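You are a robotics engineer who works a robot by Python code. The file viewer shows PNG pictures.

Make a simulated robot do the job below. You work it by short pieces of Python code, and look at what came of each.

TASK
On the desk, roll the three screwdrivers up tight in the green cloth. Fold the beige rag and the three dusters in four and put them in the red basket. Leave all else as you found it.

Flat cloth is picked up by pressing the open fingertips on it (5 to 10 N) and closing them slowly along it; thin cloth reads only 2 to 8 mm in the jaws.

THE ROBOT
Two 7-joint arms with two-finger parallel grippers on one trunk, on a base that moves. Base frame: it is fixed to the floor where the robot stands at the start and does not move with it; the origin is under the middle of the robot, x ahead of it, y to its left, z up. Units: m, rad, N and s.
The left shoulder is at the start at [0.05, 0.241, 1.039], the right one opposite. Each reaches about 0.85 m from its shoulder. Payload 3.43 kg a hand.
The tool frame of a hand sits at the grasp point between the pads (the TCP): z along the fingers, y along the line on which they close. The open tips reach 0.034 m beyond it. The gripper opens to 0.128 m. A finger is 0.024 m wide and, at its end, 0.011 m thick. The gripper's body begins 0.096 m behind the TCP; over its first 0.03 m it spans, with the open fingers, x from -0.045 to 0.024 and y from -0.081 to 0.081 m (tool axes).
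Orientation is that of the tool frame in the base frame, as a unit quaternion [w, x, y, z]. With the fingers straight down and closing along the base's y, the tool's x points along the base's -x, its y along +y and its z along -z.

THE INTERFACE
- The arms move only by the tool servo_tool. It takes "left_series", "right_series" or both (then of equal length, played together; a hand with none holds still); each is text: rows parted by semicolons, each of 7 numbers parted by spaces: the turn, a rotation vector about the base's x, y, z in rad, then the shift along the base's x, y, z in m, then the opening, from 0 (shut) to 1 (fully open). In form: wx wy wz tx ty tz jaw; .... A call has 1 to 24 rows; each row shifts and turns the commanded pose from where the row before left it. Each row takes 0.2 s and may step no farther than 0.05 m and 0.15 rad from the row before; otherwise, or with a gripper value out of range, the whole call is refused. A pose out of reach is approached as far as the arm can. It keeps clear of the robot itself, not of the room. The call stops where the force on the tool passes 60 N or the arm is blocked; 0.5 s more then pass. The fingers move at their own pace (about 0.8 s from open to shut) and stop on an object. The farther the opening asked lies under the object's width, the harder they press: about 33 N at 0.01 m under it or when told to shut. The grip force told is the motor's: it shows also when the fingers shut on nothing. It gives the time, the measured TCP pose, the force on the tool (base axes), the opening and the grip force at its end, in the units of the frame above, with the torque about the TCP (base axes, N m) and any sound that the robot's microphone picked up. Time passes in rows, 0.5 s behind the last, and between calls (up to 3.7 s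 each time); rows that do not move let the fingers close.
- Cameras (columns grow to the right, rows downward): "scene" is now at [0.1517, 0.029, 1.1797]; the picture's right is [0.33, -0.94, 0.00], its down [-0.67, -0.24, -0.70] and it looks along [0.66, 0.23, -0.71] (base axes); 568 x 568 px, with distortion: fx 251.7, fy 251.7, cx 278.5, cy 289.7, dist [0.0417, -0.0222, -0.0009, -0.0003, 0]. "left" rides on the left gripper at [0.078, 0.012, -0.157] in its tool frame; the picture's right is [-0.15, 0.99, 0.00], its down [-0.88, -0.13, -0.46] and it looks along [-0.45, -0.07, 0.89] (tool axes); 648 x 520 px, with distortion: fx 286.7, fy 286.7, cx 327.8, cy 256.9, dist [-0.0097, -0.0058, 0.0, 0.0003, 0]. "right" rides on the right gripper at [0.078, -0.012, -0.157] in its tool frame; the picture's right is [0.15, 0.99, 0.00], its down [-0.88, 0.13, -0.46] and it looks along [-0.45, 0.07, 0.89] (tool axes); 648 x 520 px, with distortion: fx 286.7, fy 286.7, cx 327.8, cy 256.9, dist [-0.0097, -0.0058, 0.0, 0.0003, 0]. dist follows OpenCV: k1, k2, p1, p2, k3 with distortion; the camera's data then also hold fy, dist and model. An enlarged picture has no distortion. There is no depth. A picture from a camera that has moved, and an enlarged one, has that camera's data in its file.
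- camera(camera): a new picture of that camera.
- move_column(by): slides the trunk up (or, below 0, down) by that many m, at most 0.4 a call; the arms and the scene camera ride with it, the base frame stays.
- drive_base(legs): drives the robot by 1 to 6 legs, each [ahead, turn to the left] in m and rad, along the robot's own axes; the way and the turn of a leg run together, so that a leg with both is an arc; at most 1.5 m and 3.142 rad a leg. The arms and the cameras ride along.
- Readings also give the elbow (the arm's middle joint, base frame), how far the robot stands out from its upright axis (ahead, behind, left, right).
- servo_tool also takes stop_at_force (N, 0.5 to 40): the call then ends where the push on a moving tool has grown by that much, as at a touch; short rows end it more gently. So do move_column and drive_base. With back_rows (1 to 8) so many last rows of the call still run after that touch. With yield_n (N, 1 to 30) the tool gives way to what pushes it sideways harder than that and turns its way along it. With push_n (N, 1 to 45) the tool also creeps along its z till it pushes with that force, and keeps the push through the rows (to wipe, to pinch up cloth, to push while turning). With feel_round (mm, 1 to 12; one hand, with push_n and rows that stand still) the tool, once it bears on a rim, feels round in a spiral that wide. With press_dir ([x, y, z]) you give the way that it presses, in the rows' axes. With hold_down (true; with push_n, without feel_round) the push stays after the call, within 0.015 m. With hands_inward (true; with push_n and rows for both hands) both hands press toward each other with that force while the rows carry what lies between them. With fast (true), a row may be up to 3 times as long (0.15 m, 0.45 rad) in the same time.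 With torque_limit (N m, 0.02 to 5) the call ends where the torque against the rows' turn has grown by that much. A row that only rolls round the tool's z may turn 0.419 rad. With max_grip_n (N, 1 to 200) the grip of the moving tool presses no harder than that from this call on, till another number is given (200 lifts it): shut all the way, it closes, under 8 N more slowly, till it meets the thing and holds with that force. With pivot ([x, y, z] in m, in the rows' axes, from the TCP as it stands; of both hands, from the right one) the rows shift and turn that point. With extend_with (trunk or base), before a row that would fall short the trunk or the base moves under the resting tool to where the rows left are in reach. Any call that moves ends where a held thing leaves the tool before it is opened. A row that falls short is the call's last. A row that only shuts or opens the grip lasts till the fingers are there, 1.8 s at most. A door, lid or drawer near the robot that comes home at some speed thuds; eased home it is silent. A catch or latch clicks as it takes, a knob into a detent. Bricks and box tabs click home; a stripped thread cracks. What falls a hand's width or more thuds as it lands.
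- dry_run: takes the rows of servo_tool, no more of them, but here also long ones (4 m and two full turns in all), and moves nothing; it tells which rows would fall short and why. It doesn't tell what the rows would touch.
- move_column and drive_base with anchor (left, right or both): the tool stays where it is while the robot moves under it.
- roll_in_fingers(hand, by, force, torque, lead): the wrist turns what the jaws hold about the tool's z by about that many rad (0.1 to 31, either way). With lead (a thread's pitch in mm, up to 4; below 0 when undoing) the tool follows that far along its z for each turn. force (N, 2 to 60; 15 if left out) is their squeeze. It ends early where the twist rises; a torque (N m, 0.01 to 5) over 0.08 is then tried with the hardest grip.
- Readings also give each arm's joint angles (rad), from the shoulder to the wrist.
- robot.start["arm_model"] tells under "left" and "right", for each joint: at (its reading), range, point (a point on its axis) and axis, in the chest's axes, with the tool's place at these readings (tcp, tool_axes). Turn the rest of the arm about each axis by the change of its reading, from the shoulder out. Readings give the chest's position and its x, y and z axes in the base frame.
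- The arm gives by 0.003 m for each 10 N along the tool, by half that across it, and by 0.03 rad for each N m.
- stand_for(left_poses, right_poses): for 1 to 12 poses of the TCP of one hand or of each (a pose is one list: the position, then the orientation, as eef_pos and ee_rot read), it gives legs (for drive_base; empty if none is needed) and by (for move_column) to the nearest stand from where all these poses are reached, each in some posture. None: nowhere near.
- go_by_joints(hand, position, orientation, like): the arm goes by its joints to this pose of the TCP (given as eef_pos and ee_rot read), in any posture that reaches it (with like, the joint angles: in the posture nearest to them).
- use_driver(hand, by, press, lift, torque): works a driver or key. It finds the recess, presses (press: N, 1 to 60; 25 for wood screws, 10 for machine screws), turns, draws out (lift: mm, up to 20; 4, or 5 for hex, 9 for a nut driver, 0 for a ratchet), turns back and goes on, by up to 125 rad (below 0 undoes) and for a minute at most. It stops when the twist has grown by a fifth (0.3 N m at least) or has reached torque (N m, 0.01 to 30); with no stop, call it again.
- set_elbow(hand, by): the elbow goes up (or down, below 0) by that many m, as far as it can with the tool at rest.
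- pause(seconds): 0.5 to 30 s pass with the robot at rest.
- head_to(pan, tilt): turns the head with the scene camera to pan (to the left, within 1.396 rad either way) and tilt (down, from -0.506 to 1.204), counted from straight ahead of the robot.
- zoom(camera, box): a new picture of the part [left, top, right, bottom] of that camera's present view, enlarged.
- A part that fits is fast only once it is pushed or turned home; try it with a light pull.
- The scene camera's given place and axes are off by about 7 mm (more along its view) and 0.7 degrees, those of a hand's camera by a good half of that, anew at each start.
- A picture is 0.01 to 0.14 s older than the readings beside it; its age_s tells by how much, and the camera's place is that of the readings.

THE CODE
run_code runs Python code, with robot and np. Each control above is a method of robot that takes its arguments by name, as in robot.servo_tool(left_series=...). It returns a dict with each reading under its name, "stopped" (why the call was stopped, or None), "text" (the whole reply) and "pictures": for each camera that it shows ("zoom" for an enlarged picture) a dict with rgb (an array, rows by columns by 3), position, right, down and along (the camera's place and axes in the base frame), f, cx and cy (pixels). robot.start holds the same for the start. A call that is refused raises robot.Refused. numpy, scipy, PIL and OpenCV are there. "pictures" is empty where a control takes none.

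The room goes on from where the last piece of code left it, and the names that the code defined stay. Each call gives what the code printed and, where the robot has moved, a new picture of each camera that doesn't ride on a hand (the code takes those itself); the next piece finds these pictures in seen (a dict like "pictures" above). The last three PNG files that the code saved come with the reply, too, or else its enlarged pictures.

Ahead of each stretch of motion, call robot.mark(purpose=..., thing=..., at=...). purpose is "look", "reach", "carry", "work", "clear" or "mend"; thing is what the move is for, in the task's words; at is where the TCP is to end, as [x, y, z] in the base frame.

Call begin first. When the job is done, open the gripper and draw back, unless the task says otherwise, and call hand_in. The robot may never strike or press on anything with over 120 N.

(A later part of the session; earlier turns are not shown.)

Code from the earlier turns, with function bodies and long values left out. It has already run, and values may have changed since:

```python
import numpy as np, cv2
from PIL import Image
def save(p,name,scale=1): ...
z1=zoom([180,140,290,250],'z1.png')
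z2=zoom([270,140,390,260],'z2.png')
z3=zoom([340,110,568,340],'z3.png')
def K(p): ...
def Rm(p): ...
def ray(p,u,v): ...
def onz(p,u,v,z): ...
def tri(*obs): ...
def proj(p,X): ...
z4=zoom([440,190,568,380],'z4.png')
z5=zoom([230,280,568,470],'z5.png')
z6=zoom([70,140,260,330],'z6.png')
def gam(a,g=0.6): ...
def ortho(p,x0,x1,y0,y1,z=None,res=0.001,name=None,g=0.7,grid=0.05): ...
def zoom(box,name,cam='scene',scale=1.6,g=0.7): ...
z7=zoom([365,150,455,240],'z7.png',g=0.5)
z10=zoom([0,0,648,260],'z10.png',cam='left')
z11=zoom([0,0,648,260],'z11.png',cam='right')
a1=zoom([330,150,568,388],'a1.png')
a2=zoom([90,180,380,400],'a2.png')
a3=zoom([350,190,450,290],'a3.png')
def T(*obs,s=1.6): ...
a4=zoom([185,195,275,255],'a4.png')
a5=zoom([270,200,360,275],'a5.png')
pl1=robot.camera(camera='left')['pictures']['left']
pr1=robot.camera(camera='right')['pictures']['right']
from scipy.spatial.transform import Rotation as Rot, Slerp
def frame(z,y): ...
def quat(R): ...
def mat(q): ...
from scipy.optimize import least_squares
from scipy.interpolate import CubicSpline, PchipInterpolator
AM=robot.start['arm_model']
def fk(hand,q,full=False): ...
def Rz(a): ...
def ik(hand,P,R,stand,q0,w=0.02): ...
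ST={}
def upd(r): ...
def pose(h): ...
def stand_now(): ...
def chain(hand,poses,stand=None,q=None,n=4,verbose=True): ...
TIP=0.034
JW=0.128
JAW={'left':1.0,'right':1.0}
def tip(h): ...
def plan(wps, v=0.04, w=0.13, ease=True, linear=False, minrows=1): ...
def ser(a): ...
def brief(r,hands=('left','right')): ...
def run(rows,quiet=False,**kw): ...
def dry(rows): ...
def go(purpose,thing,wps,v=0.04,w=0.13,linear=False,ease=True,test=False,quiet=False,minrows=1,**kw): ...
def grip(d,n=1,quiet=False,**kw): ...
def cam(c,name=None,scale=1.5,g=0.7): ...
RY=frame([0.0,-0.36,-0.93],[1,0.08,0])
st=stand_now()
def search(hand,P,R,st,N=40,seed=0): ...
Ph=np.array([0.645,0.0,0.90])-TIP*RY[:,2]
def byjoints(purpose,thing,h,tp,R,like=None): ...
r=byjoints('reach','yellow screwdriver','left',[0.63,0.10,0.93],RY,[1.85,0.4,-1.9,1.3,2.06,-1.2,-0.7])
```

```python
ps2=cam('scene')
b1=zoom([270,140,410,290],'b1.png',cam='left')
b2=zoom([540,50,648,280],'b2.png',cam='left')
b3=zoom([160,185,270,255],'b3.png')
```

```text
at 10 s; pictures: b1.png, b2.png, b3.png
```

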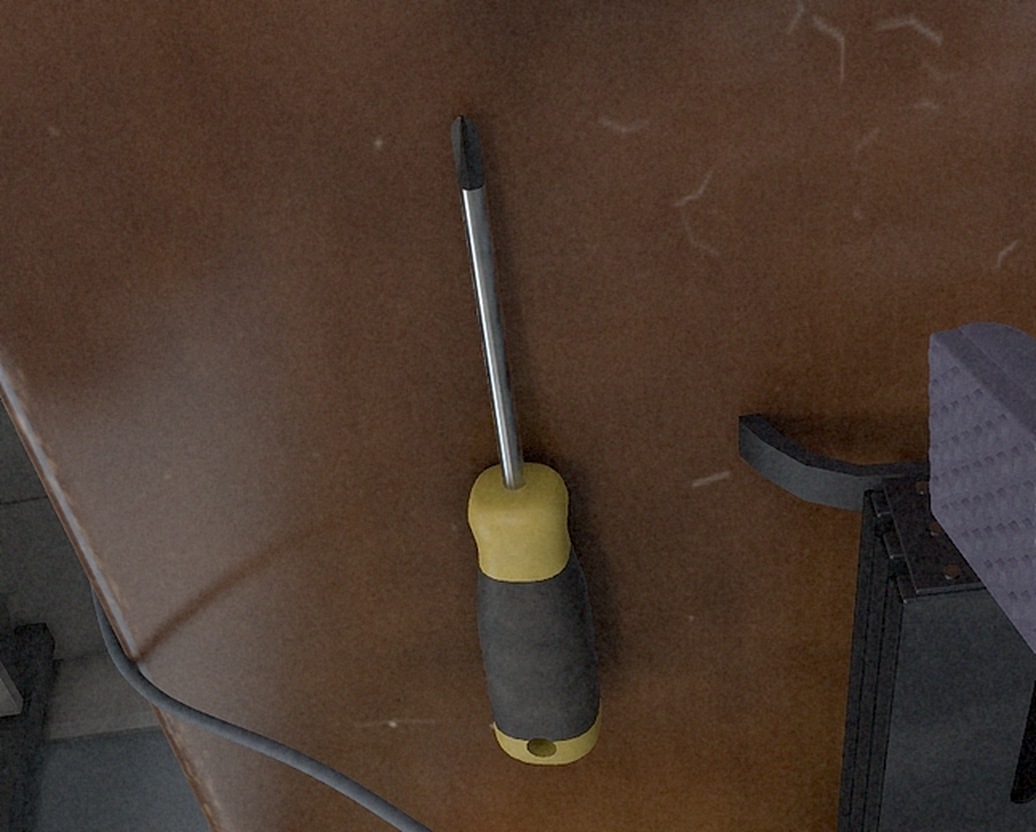

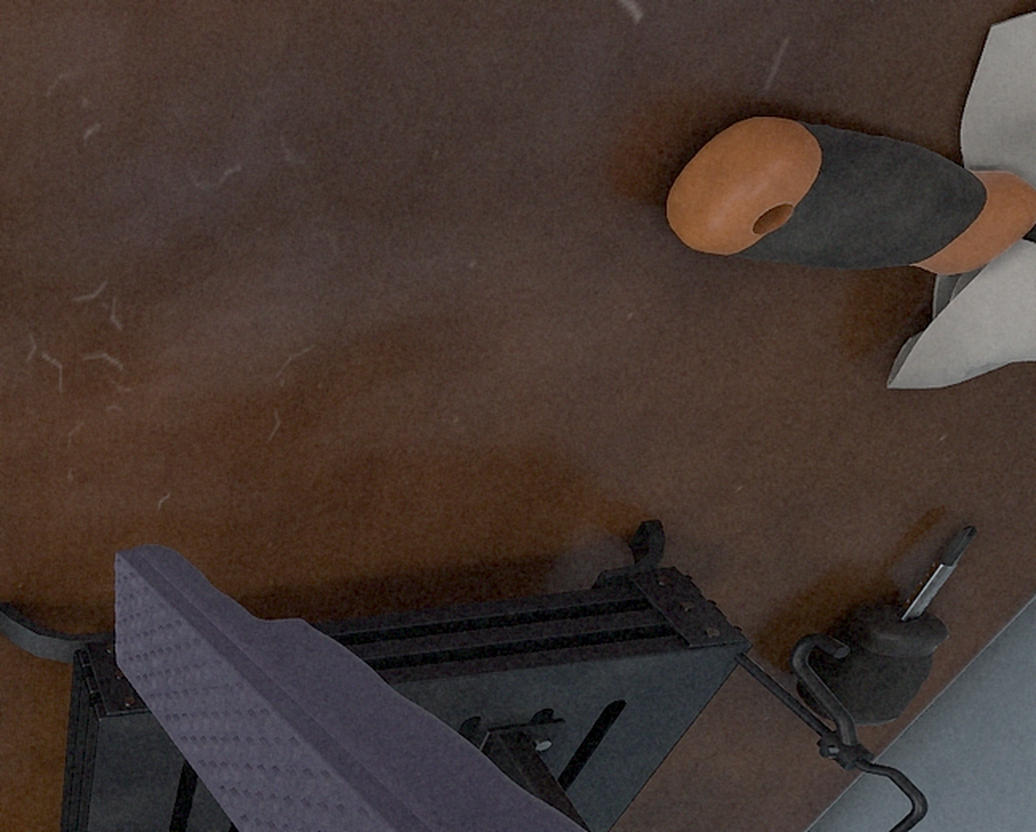

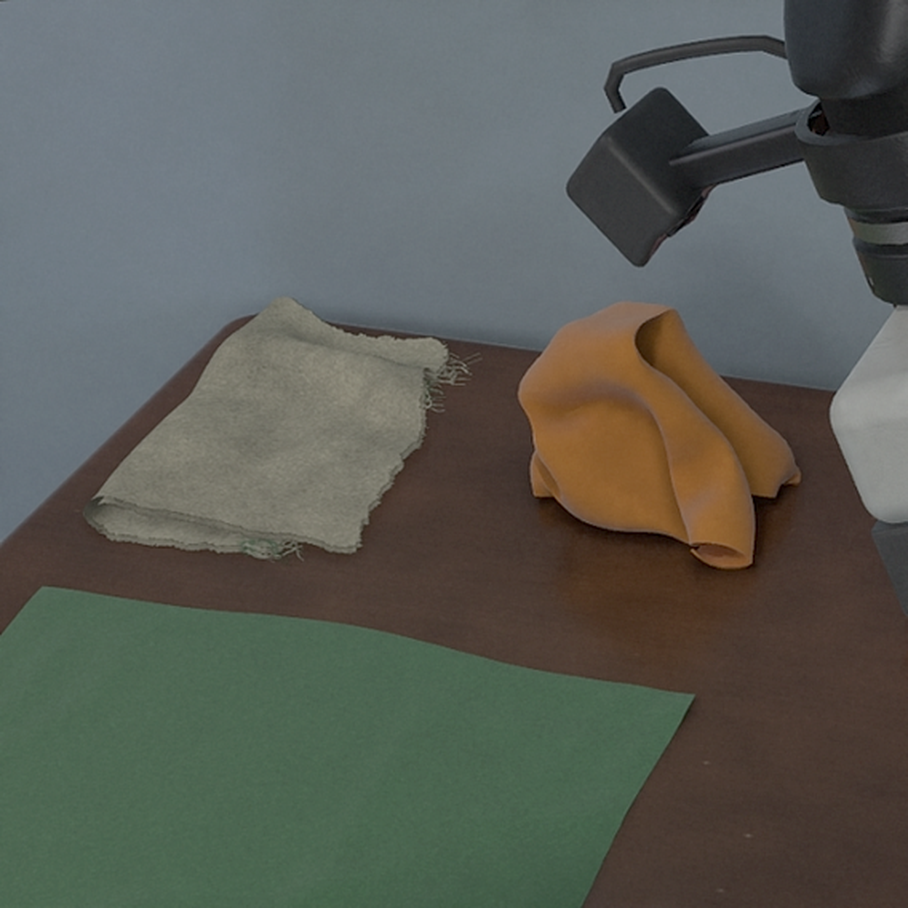

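```python
print('ytip',T((b1,461,116),(a2,737,531),(z5,285,171)))
print('yneck',T((b1,513,486),(a1,119,650),(z3,158,651)))
print('yhole',T((b1,541,747),(a1,251,662),(z3,327,657)))
print('ohole',T((b2,773,219),(a5,588,596),(z2,507,493)))
print('stub tip',T((b2,972,528),(a3,193,434)),'stub dark end',T((b2,947,566),(a3,226,434)),'neck',T((b2,910,617),(a3,297,437)))
print('hook',T((b2,843,652),(a3,148,412)),'clamp',T((b2,828,748),(a3,232,380)))
print('foot',T((b1,739,418),(a1,118,600)),'scratch',T((b1,392,723),(a1,266,746)))
print('white corner',T((b2,991,25),(a5,522,556)))
for uv in [(478,640),(596,640),(469,515),(568,505),(547,765)]: print(onz(b1,uv[0]/1.6,uv[1]/1.6,0.78))
print('orange',[onz(a5,u/1.6,v/1.6,0.782) for u,v in [(570,640),(668,510),(527,628),(620,640)]])
print('rag',[onz(b3,u/1.6,v/1.6,z) for u,v,z in [(85,513,0.77),(360,550,0.765),(445,345,0.77),(285,300,0.785),(300,548,0.762)]])
print(T((b3,285,298),(a4,238,268),(z1,168,210)),T((b3,443,340),(a4,418,315),(z1,332,251)),T((b3,358,552),(a4,337,552),(z1,248,429)))
```

```text
ytip (array([0.6383, 0.0572, 0.7732]), [0.0092, 0.0053, 0.0054])
yneck (array([ 0.644 , -0.0425,  0.7805]), [0.0077, 0.0048, 0.0036])
yhole (array([ 0.6478, -0.1296,  0.7988]), [0.008, 0.0056, 0.0029])
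ohole (array([0.9071, 0.1082, 0.7984]), [0.0098, 0.0057, 0.0045])
stub tip (array([ 1.0933, -0.0314,  0.7667]), [0.0079, 0.0079]) stub dark end (array([ 1.0884, -0.0446,  0.7731]), [0.0075, 0.0075]) neck (array([ 1.0972, -0.0744,  0.7718]), [0.0083, 0.0083])
hook (array([ 0.9649, -0.0049,  0.8536]), [0.0067, 0.0067]) clamp (array([ 0.9656, -0.0314,  0.8725]), [0.0072, 0.0072])
foot (array([ 0.7037, -0.0348,  0.7678]), [0.0071, 0.0071]) scratch (array([ 0.6016, -0.1482,  0.7692]), [0.0065, 0.0065])
white corner (array([0.9624, 0.1435, 0.7673]), [0.0085, 0.0085])
[ 0.6276 -0.0918  0.78  ]
[ 0.661  -0.0951  0.78  ]
[ 0.6281 -0.043   0.78  ]
[ 0.6539 -0.0419  0.78  ]
[ 0.6456 -0.1519  0.78  ]
orange [array([0.9103, 0.1102, 0.782 ]), array([1.0033, 0.0914, 0.782 ]), array([0.912 , 0.1266, 0.782 ]), array([0.9164, 0.093 , 0.782 ])]
rag [array([0.9003, 0.6982, 0.77  ]), array([0.9221, 0.5681, 0.765 ]), array([1.096 , 0.6224, 0.77  ]), array([1.086 , 0.7067, 0.785 ]), array([0.9183, 0.5979, 0.762 ])]
(array([1.08  , 0.7019, 0.7907]), [0.001, 0.0011, 0.0006]) (array([1.0843, 0.614 , 0.7806]), [0.001, 0.0008, 0.0009]) (array([0.9146, 0.5636, 0.7704]), [0.0008, 0.0007, 0.0001])
at 10 s; pictures: none, as the robot has not moved
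```

```python
c1=zoom([270,235,340,305],'c1.png')
c2=zoom([190,180,460,290],'c2.png',cam='left')
c3=zoom([190,180,460,290],'c3.png',cam='right')
POSE_c={'left':pose('left'),'right':pose('right')}
def fpts(P,R,op,hw=0.012):
    return np.array([P+R@np.array([sx*hw,sy*op/2,TIP]) for sy in(-1,1) for sx in(-1,1)])
print(proj(c1,fpts(*pose('left'),0.128))*1.6)
print(proj(c2,fpts(*pose('left'),0.128))*1.6)
print(proj(c3,fpts(*pose('right'),0.128))*1.6)
R0=mat([0,0,1,0])
print(proj(z6,fpts(np.array([0.4163,0.3261,0.9937]),R0,0.128))*1.6)
print(proj(z4,fpts(np.array([0.4175,-0.1398,0.9931]),R0,0.128))*1.6)
```

```text
[[494.2097 815.7609]
 [342.1613 826.1631]
 [634.5312 309.9326]
 [503.3033 327.6968]]
[[218.9245 507.9323]
 [183.559  394.8272]
 [878.7649 419.3259]
 [878.3603 296.4246]]
[[187.2043 421.5714]
 [187.8527 299.2859]
 [844.3574 508.972 ]
 [879.719  396.3851]]
[[600.3522 444.3364]
 [558.0893 484.9311]
 [282.0667 375.8234]
 [230.5529 410.7763]]
[[706.9695 574.7528]
 [748.7759 653.3618]
 [115.5801 447.5683]
 [122.002  511.6148]]
at 10 s; pictures: c1.png, c2.png, c3.png
```

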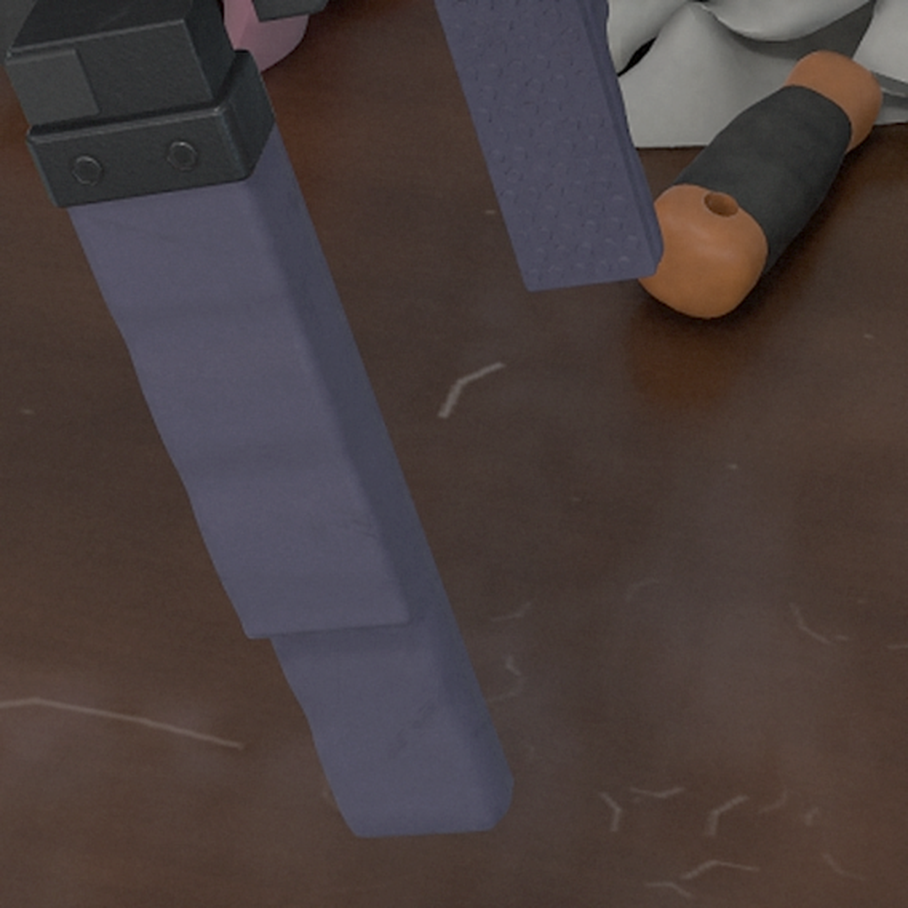

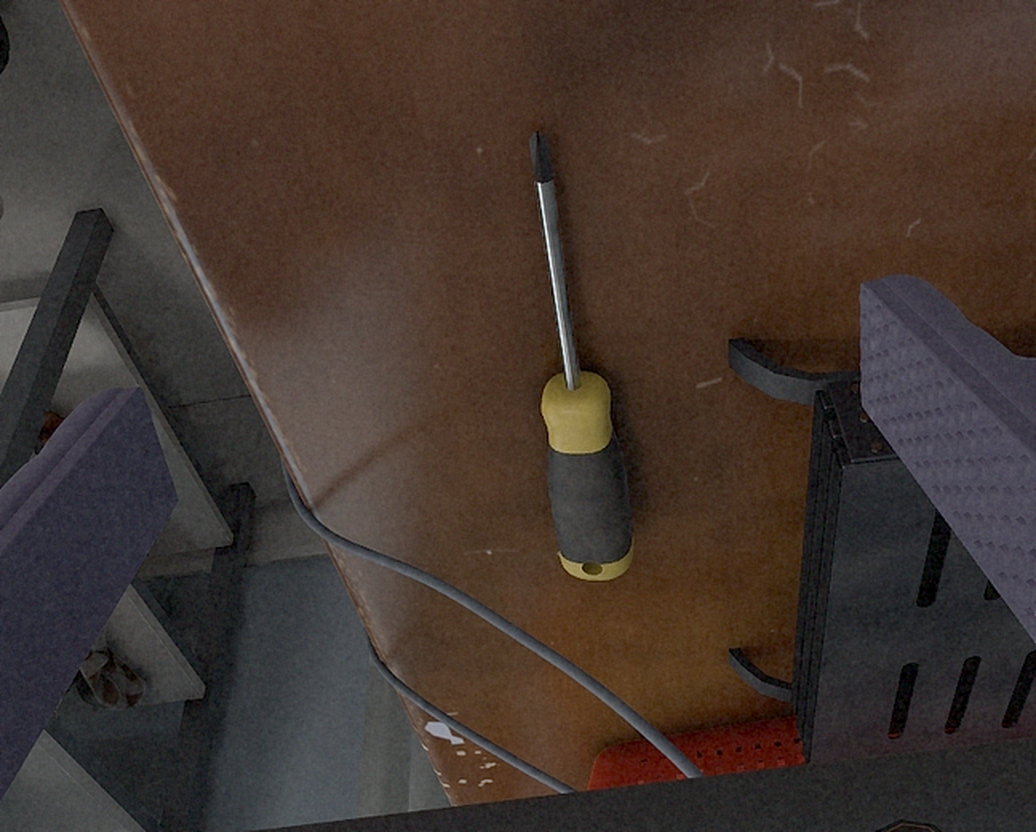

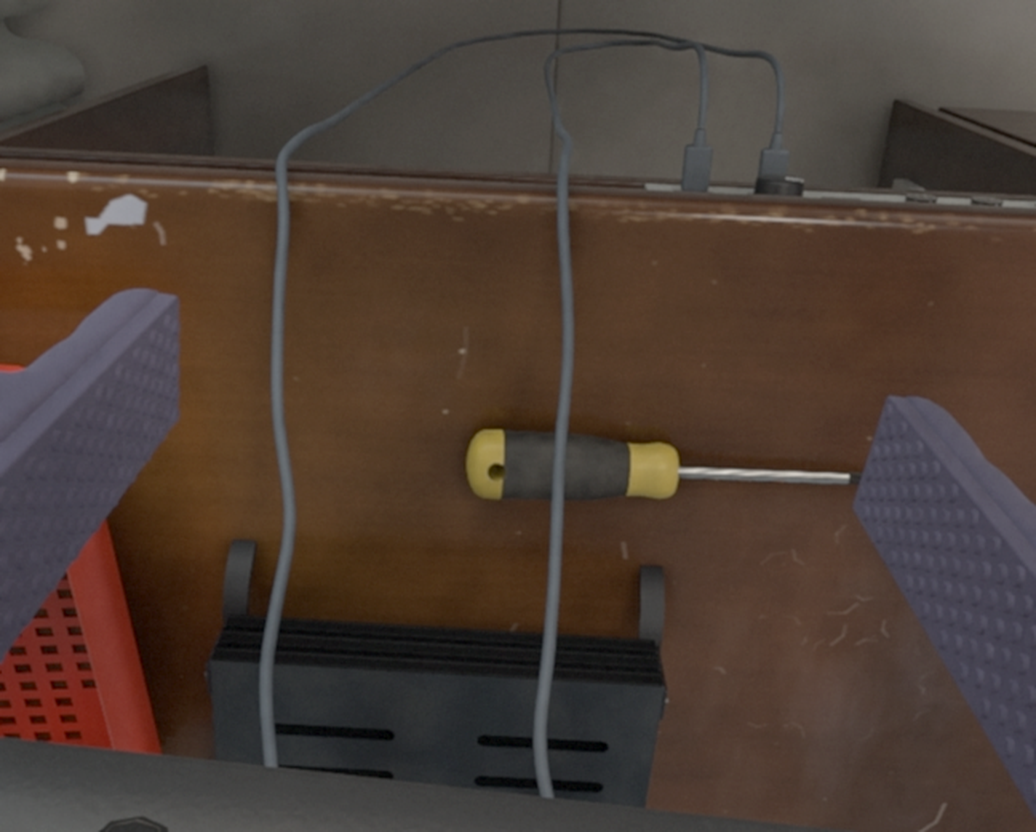

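```python
S_,L_,R_='scene','left','right'
OBS={ # name: [(cam,pic,u,v,scale)]
'ytip':[(L_,b1,461,116,1.6),(S_,a2,737,531,1.6),(S_,z5,285,171,1.6)],
'yneck':[(L_,b1,513,484,1.6),(S_,a1,119,650,1.6),(S_,z3,158,651,1.6),(R_,c3,679,473,1.6)],
'yhole':[(L_,b1,541,747,1.6),(S_,a1,251,662,1.6),(S_,z3,327,657,1.6),(R_,c3,496,472,1.6)],
'ohole':[(L_,b2,773,219,1.6),(S_,a5,588,596,1.6),(S_,z2,507,493,1.6),(S_,c1,721,205,1.6)],
'stubtip':[(L_,b2,972,528,1.6),(S_,a3,193,434,1.6)],
'stubneck':[(L_,b2,910,617,1.6),(S_,a3,297,437,1.6)],
'hook':[(L_,b2,843,652,1.6),(S_,a3,148,412,1.6),(S_,z7,170,342,1.6)],
'clamp':[(L_,b2,828,748,1.6),(S_,a3,232,380,1.6),(S_,z7,285,288,1.6)],
'dot':[(L_,b1,392,723,1.6),(S_,a1,266,746,1.6),(R_,c3,462,351,1.6),(S_,z4,96,539,1.6)],
'wcorner':[(L_,b2,991,25,1.6),(S_,a5,522,556,1.6),(S_,z2,443,484,1.6)],
'scr':[(L_,b1,841,39,1.6),(S_,c1,718,863,1.6),(R_,c3,844,637,1.6)],
'chip':[(L_,c2,466,746,1.6),(S_,z4,564,716,1.6),(R_,c3,87,234,1.6),(S_,a1,549,875,1.6)],
'g1':[(S_,z6,642,638,1.6),(S_,a2,397,545,1.6),(L_,z10,561,400,1.6),(L_,pl1,516,305,1.5),(R_,pr1,820,362,1.5),(R_,z11,973,469,1.6)],
'g2':[(S_,z6,137,543,1.6),(S_,a2,118,483,1.6),(L_,z10,892,326,1.6),(L_,pl1,747,252,1.5)],
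'g3':[(S_,z6,868,317,1.6),(S_,a2,516,328,1.6),(S_,b3,695,695,1.6)],
'g4':[(S_,z6,478,264,1.6),(S_,a2,291,293,1.6),(S_,b3,43,587,1.6),(R_,pr1,898,540,1.5)],
}
PL0=(np.array([0.4163,0.3261,0.9937]),R0);PR0=(np.array([0.4175,-0.1398,0.9931]),R0)
FO=[(S_,c1,POSE_c['left'],1,-1,657,273),(S_,c1,POSE_c['left'],1,1,528,292),
(L_,c2,POSE_c['left'],-1,-1,177,499),(L_,c2,POSE_c['left'],-1,1,139,388),(L_,c2,POSE_c['left'],1,-1,861,408),(L_,c2,POSE_c['left'],1,1,861,286),
(R_,c3,POSE_c['right'],-1,-1,179,418),(R_,c3,POSE_c['right'],-1,1,178,297),(R_,c3,POSE_c['right'],1,-1,855,509),(R_,c3,POSE_c['right'],1,1,890,396),
(S_,z6,PL0,1,-1,297,357),(S_,z6,PL0,1,1,249,391),(S_,z4,PR0,-1,-1,716,577),(S_,z4,PR0,-1,1,752,650)]
def corr(p,d):
    q=dict(p); R=Rm(p); U,_,Vt=np.linalg.svd(R); R=U@Vt; R2=R@Rot.from_rotvec(d[:3]).as_matrix()
    q['position']=np.array(p['position'])+R@d[3:]; q['right'],q['down'],q['along']=R2.T; return q
def angres(p,u,v,X):
    o,w=ray(p,u,v); d=X-o; return np.cross(w,d/np.linalg.norm(d))
def BA():
    names=list(OBS); X0=[tri(*[(p,u/s,v/s) for c,p,u,v,s in OBS[n]])[0] for n in names]
    def f(x):
        D={S_:x[:6],L_:x[6:12],R_:x[12:18]}; hw,ho,tl=x[18:21]; out=[]
        for i,n in enumerate(names):
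            for c,p,u,v,s in OBS[n]: out+=list(angres(corr(p,D[c]),u/s,v/s,x[21+3*i:24+3*i])/0.002)
        for c,p,(P,R),sy,sx,u,v in FO: out+=list(angres(corr(p,D[c]),u/1.6,v/1.6,P+R@np.array([sx*hw,sy*ho,tl]))/0.003)
        out+=list(x[:3]/0.012)+list(x[3:6]/0.007)+list(x[6:9]/0.007)+list(x[9:12]/0.004)+list(x[12:15]/0.007)+list(x[15:18]/0.004)
        out+=[(hw-0.0118)/0.001,(ho-0.0645)/0.001,(tl-0.034)/0.001]
        return np.array(out)
    s=least_squares(f,np.r_[np.zeros(18),0.012,0.064,0.034,np.ravel(X0)],loss='soft_l1',x_scale=0.01)
    x=s.x; print('rms',np.sqrt(np.mean(s.fun**2)),np.abs(s.fun).max(),x[18:21])
    return {S_:x[:6],L_:x[6:12],R_:x[12:18]},{n:x[21+3*i:24+3*i] for i,n in enumerate(names)}
CAL,PT=BA(); print(CAL)
for n in PT: print(n,PT[n])
```

```text
rms 0.7147756517899394 8.425613213122713 [0.0117 0.0651 0.0339]
{'scene': array([-0.0151, -0.0009, -0.0089, -0.004 , -0.0014, -0.0037]), 'left': array([-0.0036,  0.0059,  0.0005,  0.0044,  0.0008,  0.0041]), 'right': array([ 0.0135,  0.0043,  0.0008, -0.0011,  0.0028,  0.0023])}
ytip [0.6398 0.056  0.7635]
yneck [ 0.6465 -0.0445  0.7724]
yhole [ 0.6507 -0.1331  0.7914]
ohole [0.9074 0.1097 0.7914]
stubtip [ 1.0874 -0.0287  0.7666]
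stubneck [ 1.0921 -0.0714  0.7712]
hook [ 0.96   -0.002   0.8533]
clamp [ 0.9606 -0.0279  0.8719]
dot [ 0.6046 -0.156   0.76  ]
wcorner [0.9625 0.1438 0.7618]
scr [0.7217 0.0654 0.7606]
chip [ 0.5734 -0.3332  0.7574]
g1 [0.5146 0.3519 0.7629]
g2 [0.4882 0.6549 0.7598]
g3 [0.8608 0.381  0.7584]
g4 [0.8308 0.683  0.7578]
at 10 s; pictures: none, as the robot has not moved
```

```python
ZD=0.760
def cam(c,name=None,scale=1.5,g=0.7):
    p=robot.camera(camera=c)['pictures'][c]; raw=p; p=corr(p,CAL[c]); p['raw']=raw
    if name:
        im=Image.fromarray(gam(p['rgb'],g)); im.resize((int(im.width*scale),int(im.height*scale)),Image.LANCZOS).save(name)
    return p
def zoom(box,name=None,cam='scene',scale=1.6,g=0.7):
    raw=robot.zoom(camera=cam,box=[int(b) for b in box])['pictures']['zoom']; p=corr(raw,CAL[cam]); p['raw']=raw
    if name:
        im=Image.fromarray(gam(p['rgb'],g)); im=im.resize((int(im.width*scale),int(im.height*scale)),Image.LANCZOS); im.save(name)
    return p
RY=frame([0.018,-0.36,-0.93],[1,0.05,0])
G=np.array([0.6485,-0.086,0.768])
r=go('reach','yellow screwdriver',{'left':[(G-0.07*RY[:,2]+[0,0.005,0],RY,0.058),(G,RY,0.058)]},v=[0.04,0.022])
p=cam('left','l.png')
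```

```text
left tip [ 0.6485 -0.0859  0.767 ] z [ 0.02 -0.36 -0.93] y [1.   0.06 0.  ] F [1.1, 1.6, 0.0] open 0.0575 grip 0.0 q [ 1.44  0.01 -1.84  0.89  1.9  -0.99 -0.73] elb [0.447, 0.224, 1.103]
t 12.5 stopped None chest z 1.1472 ["left joints allow a turn about the tool's z of: [2.269, -4.014]"]
at 13 s; pictures: scene, l.png
```

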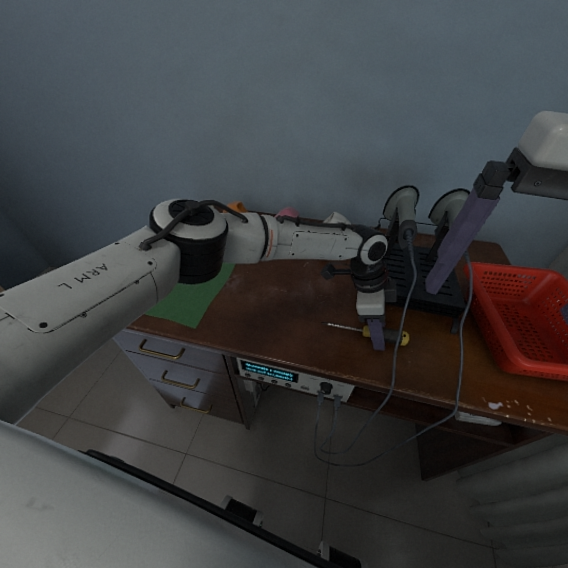

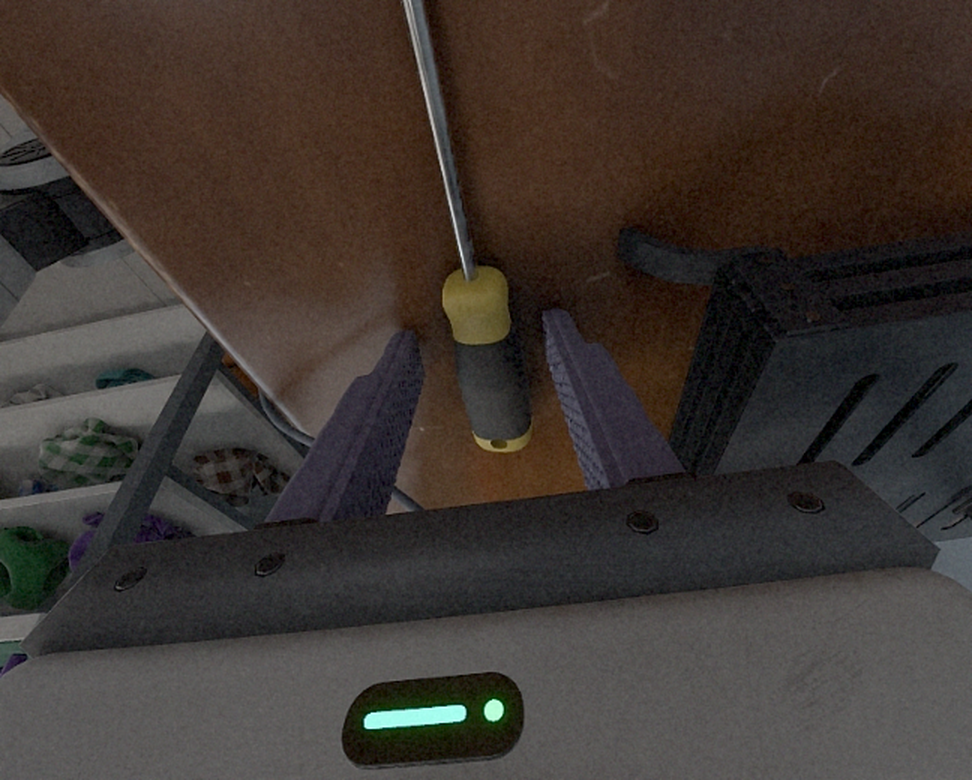

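```python
robot.mark(purpose='reach',thing='yellow screwdriver',at=[float(x) for x in pose('left')[0]])
r=grip({'left':0.0},max_grip_n=30)
u_=np.array([0.9965,0.083,0]); v_=np.array([-0.083,0.9965,0]); Mn=np.array([0.503,0.5035,0]); UP=np.array([0,0,1.])
def L(a,b,z): return Mn+a*u_+b*v_+UP*(ZD+z)
RYp=Rz(np.radians(7.3))@RY
Yp=L(0.111,-0.060,0.0095)
W={'left':[(G+[0,0.03,0.03],RY,None),([0.63,0.12,0.85],RY,None),(Yp+[0,-0.03,0.06],RYp,None),(Yp,RYp,None)]}
go('carry','yellow screwdriver',W,test=True)
```

```text
left tip [ 0.6484 -0.0861  0.7672] z [ 0.02 -0.36 -0.93] y [1.   0.05 0.  ] F [0.9, 1.1, -0.1] open 0.032 grip 32.9 q [ 1.44  0.01 -1.84  0.9   1.9  -0.99 -0.73] elb [0.447, 0.224, 1.103]
t 13.7 stopped None chest z 1.1472 ["left joints allow a turn about the tool's z of: [2.269, -4.014]"]
17 rows every row is in reach
at 14 s; pictures: scene
```

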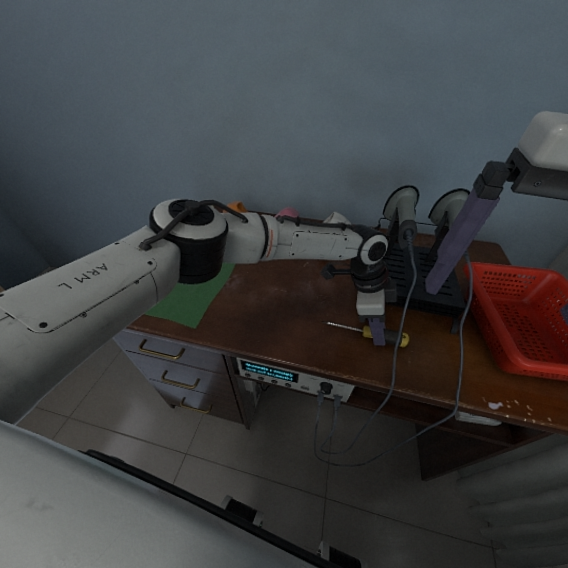

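```python
r=go('carry','yellow screwdriver',W,v=[0.025,0.045,0.045,0.02])
p=cam('left','l.png')
```

```text
left tip [0.6186 0.4523 0.77  ] z [ 0.06 -0.36 -0.93] y [ 0.98  0.18 -0.  ] F [0.3, 0.8, -0.5] open 0.032 grip 33.5 q [ 1.4   0.99 -1.76  0.87  2.1  -1.26 -1.65] elb [0.322, 0.49, 1.113]
t 18.2 stopped None chest z 1.1487 ["left joints allow a turn about the tool's z of: [1.396, -4.712]"]
at 18 s; pictures: scene, l.png
```

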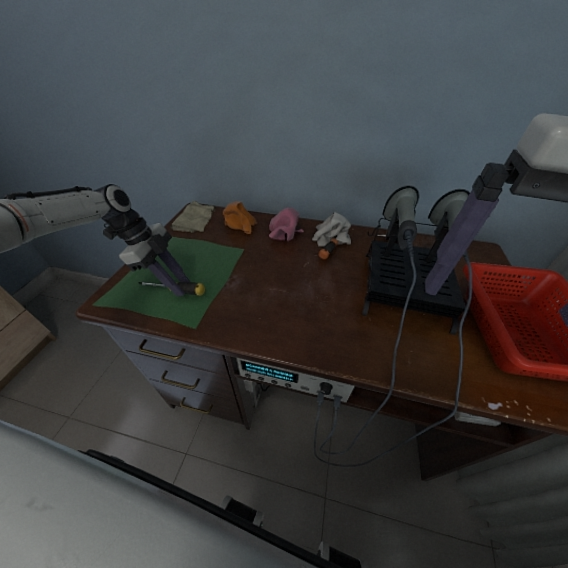

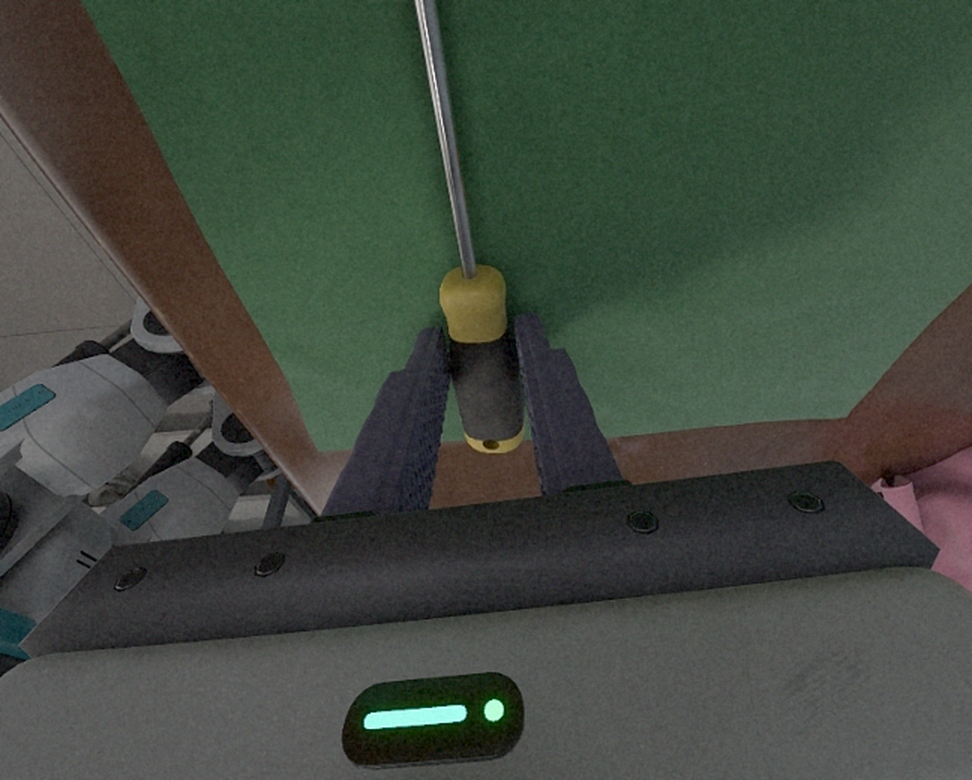

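```python
robot.mark(purpose='clear',thing='yellow screwdriver',at=[0.45,0.28,1.03])
r=grip({'left':0.05},quiet=True)
RL=frame([0,0,-1],u_)
r=go('clear','yellow screwdriver',{'left':[(tip('left')-0.06*RYp[:,2],None,None),([0.46,0.30,0.98],RL,None)]},v=[0.03,0.045])
zoom([90,220,260,340],'z.png')
S1=[0.26,0.17,np.pi/2,1.15]
od=np.array([0.98,-0.2,0]); RO=frame([0,0,-1],np.cross([0,0,-1],od)); print(RO[:,0])
ROp=Rz(np.radians(-68.2))@RO
RS=frame([0.22,-0.62,-0.75],[-1,0,-0.1]); print(RS)
def tp(p,R): return (np.array(p)-TIP*R[:,2],R)
seq=[tp([0.925,0.106,0.85],RO),tp([0.925,0.106,0.77],RO),tp([0.80,0.13,0.80],RO),tp(L(0.115,0.095,0.01),ROp),tp([0.8,0.3,0.9],RS),tp([1.07,0.0,0.88],RS),tp([1.095,-0.105,0.768],RS)]
sol=search('right',*seq[0],S1,30)
for m,q,el in sol[:14]: print('%.2f'%m,q.round(2),el.round(2))
```

```text
left tip [0.4591 0.2999 0.9798] z [ 0.    0.01 -1.  ] y [1.   0.09 0.  ] F [0.8, 1.7, 0.5] open 0.05 grip 0.0 q [ 2.03  1.19 -1.75  2.1   1.84 -1.7  -0.57] elb [0.261, 0.521, 1.206]
t 22.0 stopped None chest z 1.1493 ["left joints allow a turn about the tool's z of: [2.443, -3.665]"]
[ 0.9798 -0.2     0.    ]
[[-0.0625 -0.9734  0.2205]
 [-0.7782 -0.0908 -0.6215]
 [ 0.6249 -0.2104 -0.7518]]
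0.73 [ 1.94  1.02  1.53  1.67  1.4   1.28 -0.9 ] [0.78 0.35 1.2 ]
0.72 [ 2.25  1.01  1.42  1.67  1.24  1.12 -0.85] [0.77 0.33 1.25]
0.68 [ 1.85  1.03  1.56  1.67  1.45  1.33 -0.9 ] [0.78 0.36 1.19]
0.67 [ 1.83  1.03  1.57  1.67  1.46  1.34 -0.91] [0.78 0.36 1.19]
0.64 [ 1.78  1.03  1.59  1.67  1.48  1.36 -0.91] [0.78 0.36 1.18]
0.60 [ 1.7   1.02  1.62  1.67  1.52  1.41 -0.91] [0.78 0.36 1.17]
0.56 [ 2.4   0.99  1.37  1.67 -2.   -1.04  2.32] [0.77 0.32 1.27]
0.38 [-0.47  2.19 -1.85  1.67  0.95  0.9  -0.72] [0.77 0.29 1.3 ]
0.29 [-0.03  2.28 -1.93  1.67  0.47  0.71 -0.41] [0.75 0.22 1.34]
0.18 [ 0.96  0.95  1.86  1.67 -1.24 -1.83  2.29] [0.76 0.35 1.05]
0.11 [ 0.62  2.46 -1.92  1.67 -0.59  0.74  0.37] [0.71 0.08 1.33]
0.06 [ 0.81  2.51 -1.89  1.67 -0.84  0.84  0.54] [0.7  0.04 1.31]
0.05 [ 2.92  0.91  1.24  1.67  0.71  0.78 -0.57] [0.76 0.25 1.32]
0.03 [-1.12  0.49  1.64  1.67 -1.95  1.88  0.71] [ 0.66 -0.02  1.04]
at 22 s; pictures: scene, z.png
```

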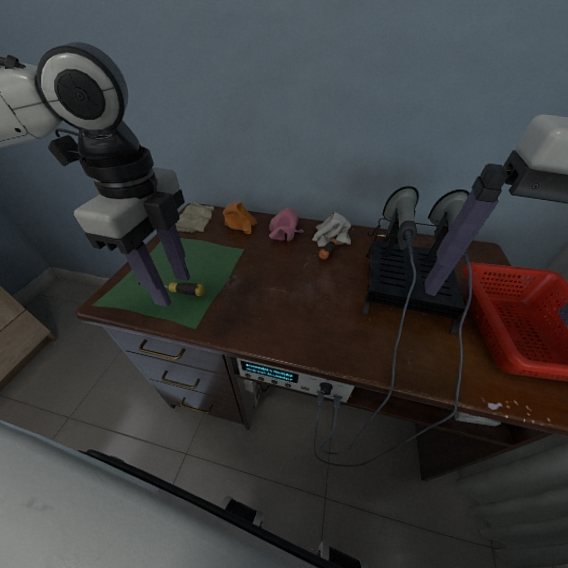

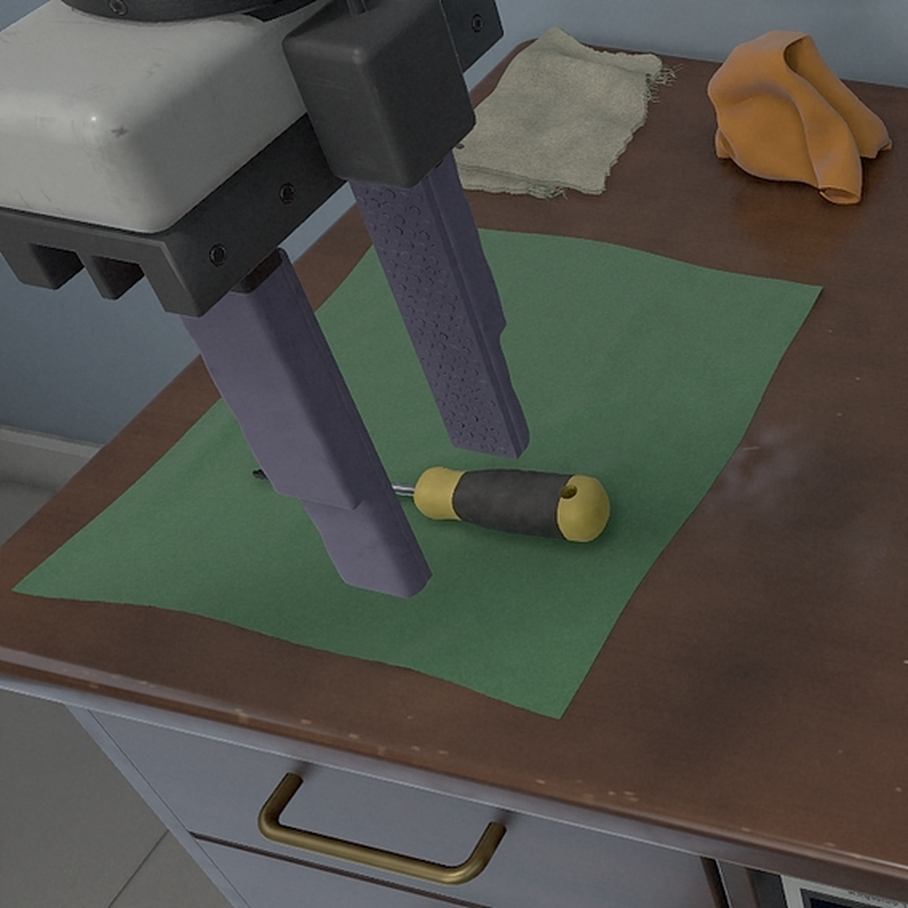

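```python
zz=zoom([90,220,260,340])
def LC(P): d=np.array(P)-Mn; return np.array([d@u_,d@v_,P[2]-ZD])
print('yellow',LC(onz(zz,252/1.6,473/1.6,0.764)),LC(onz(zz,414/1.6,492/1.6,0.7735)),LC(onz(zz,569/1.6,492/1.6,0.793)))
print('corners',LC(onz(zz,560/1.6,718/1.6,0.761)),LC(onz(zz,13/1.6,591/1.6,0.761)),LC(onz(zz,822/1.6,288/1.6,0.761)))
F=np.diag([-1,-1,1])
print('A same wrist'); chain('right',seq,S1)
print('B flipped wrist'); chain('right',seq,S1,q=np.array([1.6,2.1,-1.9,1.6,1.7,-1.2,-0.6]))
print('C elbow forward'); chain('right',seq,S1,q=np.array([1.94,1.02,1.53,1.67,1.4,1.28,-0.9]))
print('D same wrist, other way round'); chain('right',[(p,R@F) for p,R in seq],S1)
```

```text
yellow [0.1    0.0859 0.004 ] [ 0.1033 -0.0147  0.0135] [ 0.1091 -0.1067  0.033 ]
corners [ 0.0007 -0.1509  0.001 ] [-0.0026  0.1518  0.001 ] [ 0.3414 -0.1534  0.001 ]
A same wrist
right [0.925 0.106 0.884] q [-0.29  2.26 -1.68  1.65 -2.83 -0.68 -2.97] err 0.027 0.34 worst 0.040 elbow [0.75 0.27 1.33] wrist [0.94 0.17 1.11] d 0.444
right [0.925 0.106 0.804] q [-0.35  2.06 -1.58  1.58 -2.83 -0.54 -2.97] err 0.023 0.32 worst 0.026 elbow [0.78 0.26 1.27] wrist [0.94 0.17 1.03] d 0.457
right [0.8   0.13  0.834] q [-0.34  2.35 -1.49  2.19 -2.83 -0.16 -2.97] err 0.028 0.32 worst 0.028 elbow [0.74 0.29 1.34] wrist [0.8  0.21 1.06] d 0.315
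right [0.6097 0.6077 0.804 ] q [-0.97  2.49  0.22  1.77 -1.04  0.63 -2.81] err 0.000 0.00 worst 0.000 elbow [0.68 0.44 1.28] wrist [0.61 0.61 1.04] d 0.417
right [0.7925 0.3211 0.9256] q [-0.24  2.31 -0.54  2.06 -1.2   1.33 -2.97] err 0.000 0.00 worst 0.000 elbow [0.74 0.28 1.34] wrist [0.74 0.47 1.1 ] d 0.348
right [1.0625 0.0211 0.9056] q [-1.12  2.04 -1.45  1.26 -2.59 -0.59 -1.85] err 0.000 0.00 worst 0.017 elbow [0.79 0.33 1.2 ] wrist [1.01 0.17 1.08] d 0.516
right [ 1.0875 -0.0839  0.7936] q [-0.06  1.48 -2.39  0.71 -2.83 -0.58 -1.66] err 0.000 0.00 worst 0.002 elbow [0.81 0.2  1.11] wrist [1.04 0.06 0.97] d 0.586
B flipped wrist
right [0.925 0.106 0.884] q [ 0.93  2.54 -1.86  1.67  2.15 -0.93 -2.52] err 0.000 0.00 worst 0.000 elbow [0.69 0.02 1.29] wrist [0.93 0.11 1.12] d 0.440
right [0.925 0.106 0.804] q [ 1.04  2.4  -2.07  1.61  2.09 -0.76 -2.49] err 0.000 0.00 worst 0.000 elbow [0.72 0.03 1.25] wrist [0.93 0.11 1.04] d 0.452
right [0.8   0.13  0.834] q [ 0.62  2.54 -2.01  2.16  2.09 -0.38 -2.3 ] err 0.000 0.00 worst 0.000 elbow [0.69 0.07 1.34] wrist [0.8  0.13 1.07] d 0.322
right [0.6097 0.6077 0.804 ] q [ 1.02  1.11 -1.22  1.77  1.31 -1.47  0.45] err 0.000 0.00 worst 0.000 elbow [0.77 0.36 1.07] wrist [0.61 0.61 1.04] d 0.417
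right [0.7925 0.3211 0.9256] q [ 0.78  1.8  -1.06  2.06  1.56 -1.98  0.29] err 0.000 0.00 worst 0.000 elbow [0.81 0.19 1.19] wrist [0.74 0.47 1.1 ] d 0.348
right [1.0625 0.0211 0.9056] q [ 0.96  2.18 -1.86  1.26  1.45 -1.17 -0.8 ] err 0.000 0.00 worst 0.000 elbow [0.77 0.08 1.24] wrist [1.01 0.17 1.08] d 0.516
right [ 1.0875 -0.0839  0.7936] q [ 1.65  2.09 -2.54  0.72  1.42 -0.93 -1.06] err 0.000 0.00 worst 0.000 elbow [0.78 0.08 1.12] wrist [1.04 0.06 0.97] d 0.585
C elbow forward
right [0.925 0.106 0.884] q [ 1.94  1.02  1.53  1.67  1.4   1.28 -0.9 ] err 0.000 0.00 worst 0.000 elbow [0.78 0.35 1.2 ] wrist [0.92 0.11 1.12] d 0.440
right [0.925 0.106 0.804] q [ 1.93  1.12  1.77  1.61  1.41  1.05 -0.9 ] err 0.000 0.00 worst 0.000 elbow [0.79 0.33 1.19] wrist [0.92 0.11 1.04] d 0.452
right [0.8   0.13  0.834] q [ 2.    0.89  1.7   2.16  1.6   1.04 -1.27] err 0.000 0.00 worst 0.000 elbow [0.75 0.39 1.22] wrist [0.8  0.13 1.07] d 0.322
right [0.6097 0.6077 0.804 ] q [ 1.91 -0.35  2.4   1.77  1.32  0.84  1.78] err 0.000 0.00 worst 0.000 elbow [0.41 0.5  1.24] wrist [0.61 0.61 1.04] d 0.417
right [0.7925 0.3211 0.9256] q [ 1.8  -0.18  1.92  2.06  0.75  0.89  1.69] err 0.000 0.00 worst 0.000 elbow [0.47 0.52 1.21] wrist [0.74 0.47 1.1 ] d 0.348
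right [1.0625 0.0211 0.9056] q [1.88 1.09 1.73 1.26 0.71 0.63 1.2 ] err 0.000 0.00 worst 0.000 elbow [0.79 0.34 1.19] wrist [1.01 0.17 1.08] d 0.516
right [ 1.0875 -0.0839  0.7936] q [ 1.95  1.65  2.14  0.72 -0.09  0.56  1.66] err 0.000 0.00 worst 0.000 elbow [0.81 0.19 1.13] wrist [1.04 0.06 0.97] d 0.585
D same wrist, other way round
right [0.925 0.106 0.884] q [ 0.93  2.54 -1.86  1.67 -0.99  0.93 -2.52] err 0.000 0.00 worst 0.011 elbow [0.69 0.02 1.29] wrist [0.93 0.11 1.12] d 0.440
right [0.925 0.106 0.804] q [ 1.04  2.4  -2.07  1.61 -1.05  0.76 -2.49] err 0.000 0.00 worst 0.000 elbow [0.72 0.03 1.25] wrist [0.92 0.11 1.04] d 0.452
right [0.8   0.13  0.834] q [ 0.61  2.54 -2.01  2.16 -1.05  0.38 -2.3 ] err 0.000 0.00 worst 0.000 elbow [0.69 0.07 1.34] wrist [0.8  0.13 1.07] d 0.322
right [0.6097 0.6077 0.804 ] q [ 1.02  1.11 -1.22  1.77 -1.83  1.47  0.45] err 0.000 0.00 worst 0.000 elbow [0.77 0.36 1.07] wrist [0.61 0.61 1.04] d 0.417
right [0.7925 0.3211 0.9256] q [ 0.78  1.8  -1.06  2.06 -1.58  1.98  0.29] err 0.000 0.00 worst 0.000 elbow [0.81 0.19 1.19] wrist [0.74 0.47 1.1 ] d 0.348
right [1.0625 0.0211 0.9056] q [ 0.96  2.18 -1.86  1.26 -1.69  1.17 -0.8 ] err 0.000 0.00 worst 0.000 elbow [0.77 0.08 1.24] wrist [1.01 0.17 1.08] d 0.516
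right [ 1.0875 -0.0839  0.7936] q [ 1.65  2.09 -2.54  0.72 -1.72  0.93 -1.06] err 0.000 0.00 worst 0.000 elbow [0.78 0.08 1.12] wrist [1.04 0.06 0.97] d 0.585
at 22 s; pictures: 060_zoom.png
```

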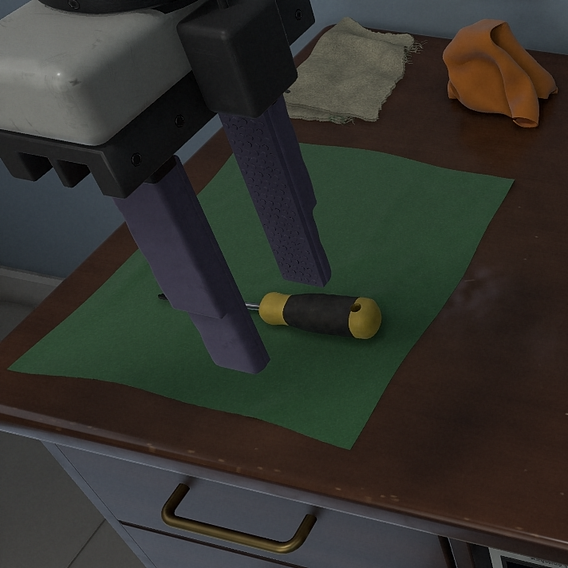

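```python
robot.mark(purpose='reach',thing='orange screwdriver',at=[0.925,0.106,0.90])
r=upd(robot.drive_base(legs=[[0.267,1.571]])); brief(r); print(ST['robot x, y, heading'],ST['stands out'])
r=upd(robot.head_to(pan=-1.3,tilt=0.7))
```

```text
left tip [-0.0223  0.5446  0.9797] z [-0.  0. -1.] y [-0.03  1.    0.  ] F [-1.5, -0.2, 0.4] open 0.05 grip 0.1 q [ 2.03  1.19 -1.75  2.09  1.84 -1.7  -0.58] elb [-0.254, 0.359, 1.205]
right tip [0.4192 0.5687 1.0693] z [ 0.  0. -1.] y [-1.    0.05  0.  ] F [0.0, 1.1, -0.1] open 0.128 grip 0.0 q [ 2.13  0.61 -1.67  1.73 -1.09  1.71 -2.  ] elb [0.673, 0.415, 1.288]
t 30.3 stopped stopped in leg 1: the robot was blocked (the scanner: something stands in the base's way); the commanded pose is now the measured one chest z 1.1493 ['stops so far: 1', "stopped in leg 1: the robot was blocked (the scanner: something stands in the base's way); the commanded pose is now the measured one"]
[0.257, 0.1548, 1.521] [0.46, 0.28, 0.59, 0.46]
at 33 s; pictures: scene
```

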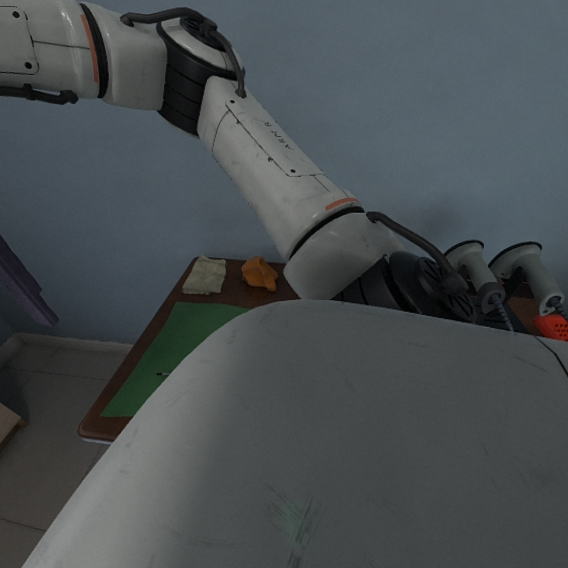

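```python
p1=cam('right','r.png'); p2=cam('left','l.png')
S1=stand_now(); print(S1)
qB=np.array([1.04,2.3,-1.9,1.6,2.0,-0.9,-2.4])
chain('right',seq,S1,q=qB)
```

```text
[0.2573, 0.1591, 1.521, 1.1493]
right [0.925 0.106 0.884] q [ 0.98  2.48 -1.77  1.69  2.04 -0.99 -2.41] err 0.000 0.00 worst 0.000 elbow [ 0.7  -0.01  1.28] wrist [0.93 0.11 1.12] d 0.435
right [0.925 0.106 0.804] q [ 1.08  2.35 -1.99  1.63  1.98 -0.82 -2.38] err 0.000 0.00 worst 0.000 elbow [0.73 0.   1.24] wrist [0.93 0.11 1.04] d 0.448
right [0.8   0.13  0.834] q [ 0.75  2.54 -1.91  2.18  1.83 -0.55 -2.04] err 0.000 0.00 worst 0.000 elbow [0.68 0.02 1.32] wrist [0.8  0.13 1.07] d 0.317
right [0.6097 0.6077 0.804 ] q [ 1.12  1.01 -1.31  1.67  1.32 -1.47  0.42] err 0.000 0.00 worst 0.000 elbow [0.76 0.35 1.08] wrist [0.61 0.61 1.04] d 0.439
right [0.7925 0.3211 0.9256] q [ 0.23  1.74 -0.51  2.    1.59 -1.98  0.29] err 0.000 0.00 worst 0.000 elbow [0.81 0.19 1.19] wrist [0.74 0.47 1.1 ] d 0.364
right [1.0625 0.0211 0.9056] q [ 0.57  2.09 -1.7   1.27  1.67 -1.04 -0.77] err 0.000 0.00 worst 0.000 elbow [0.78 0.11 1.26] wrist [1.01 0.17 1.08] d 0.515
right [ 1.0875 -0.0839  0.7936] q [ 0.49  1.6  -2.54  0.78  2.78 -0.57 -1.32] err 0.000 0.00 worst 0.000 elbow [0.81 0.17 1.14] wrist [1.04 0.06 0.97] d 0.579
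at 33 s; pictures: r.png, l.png
```

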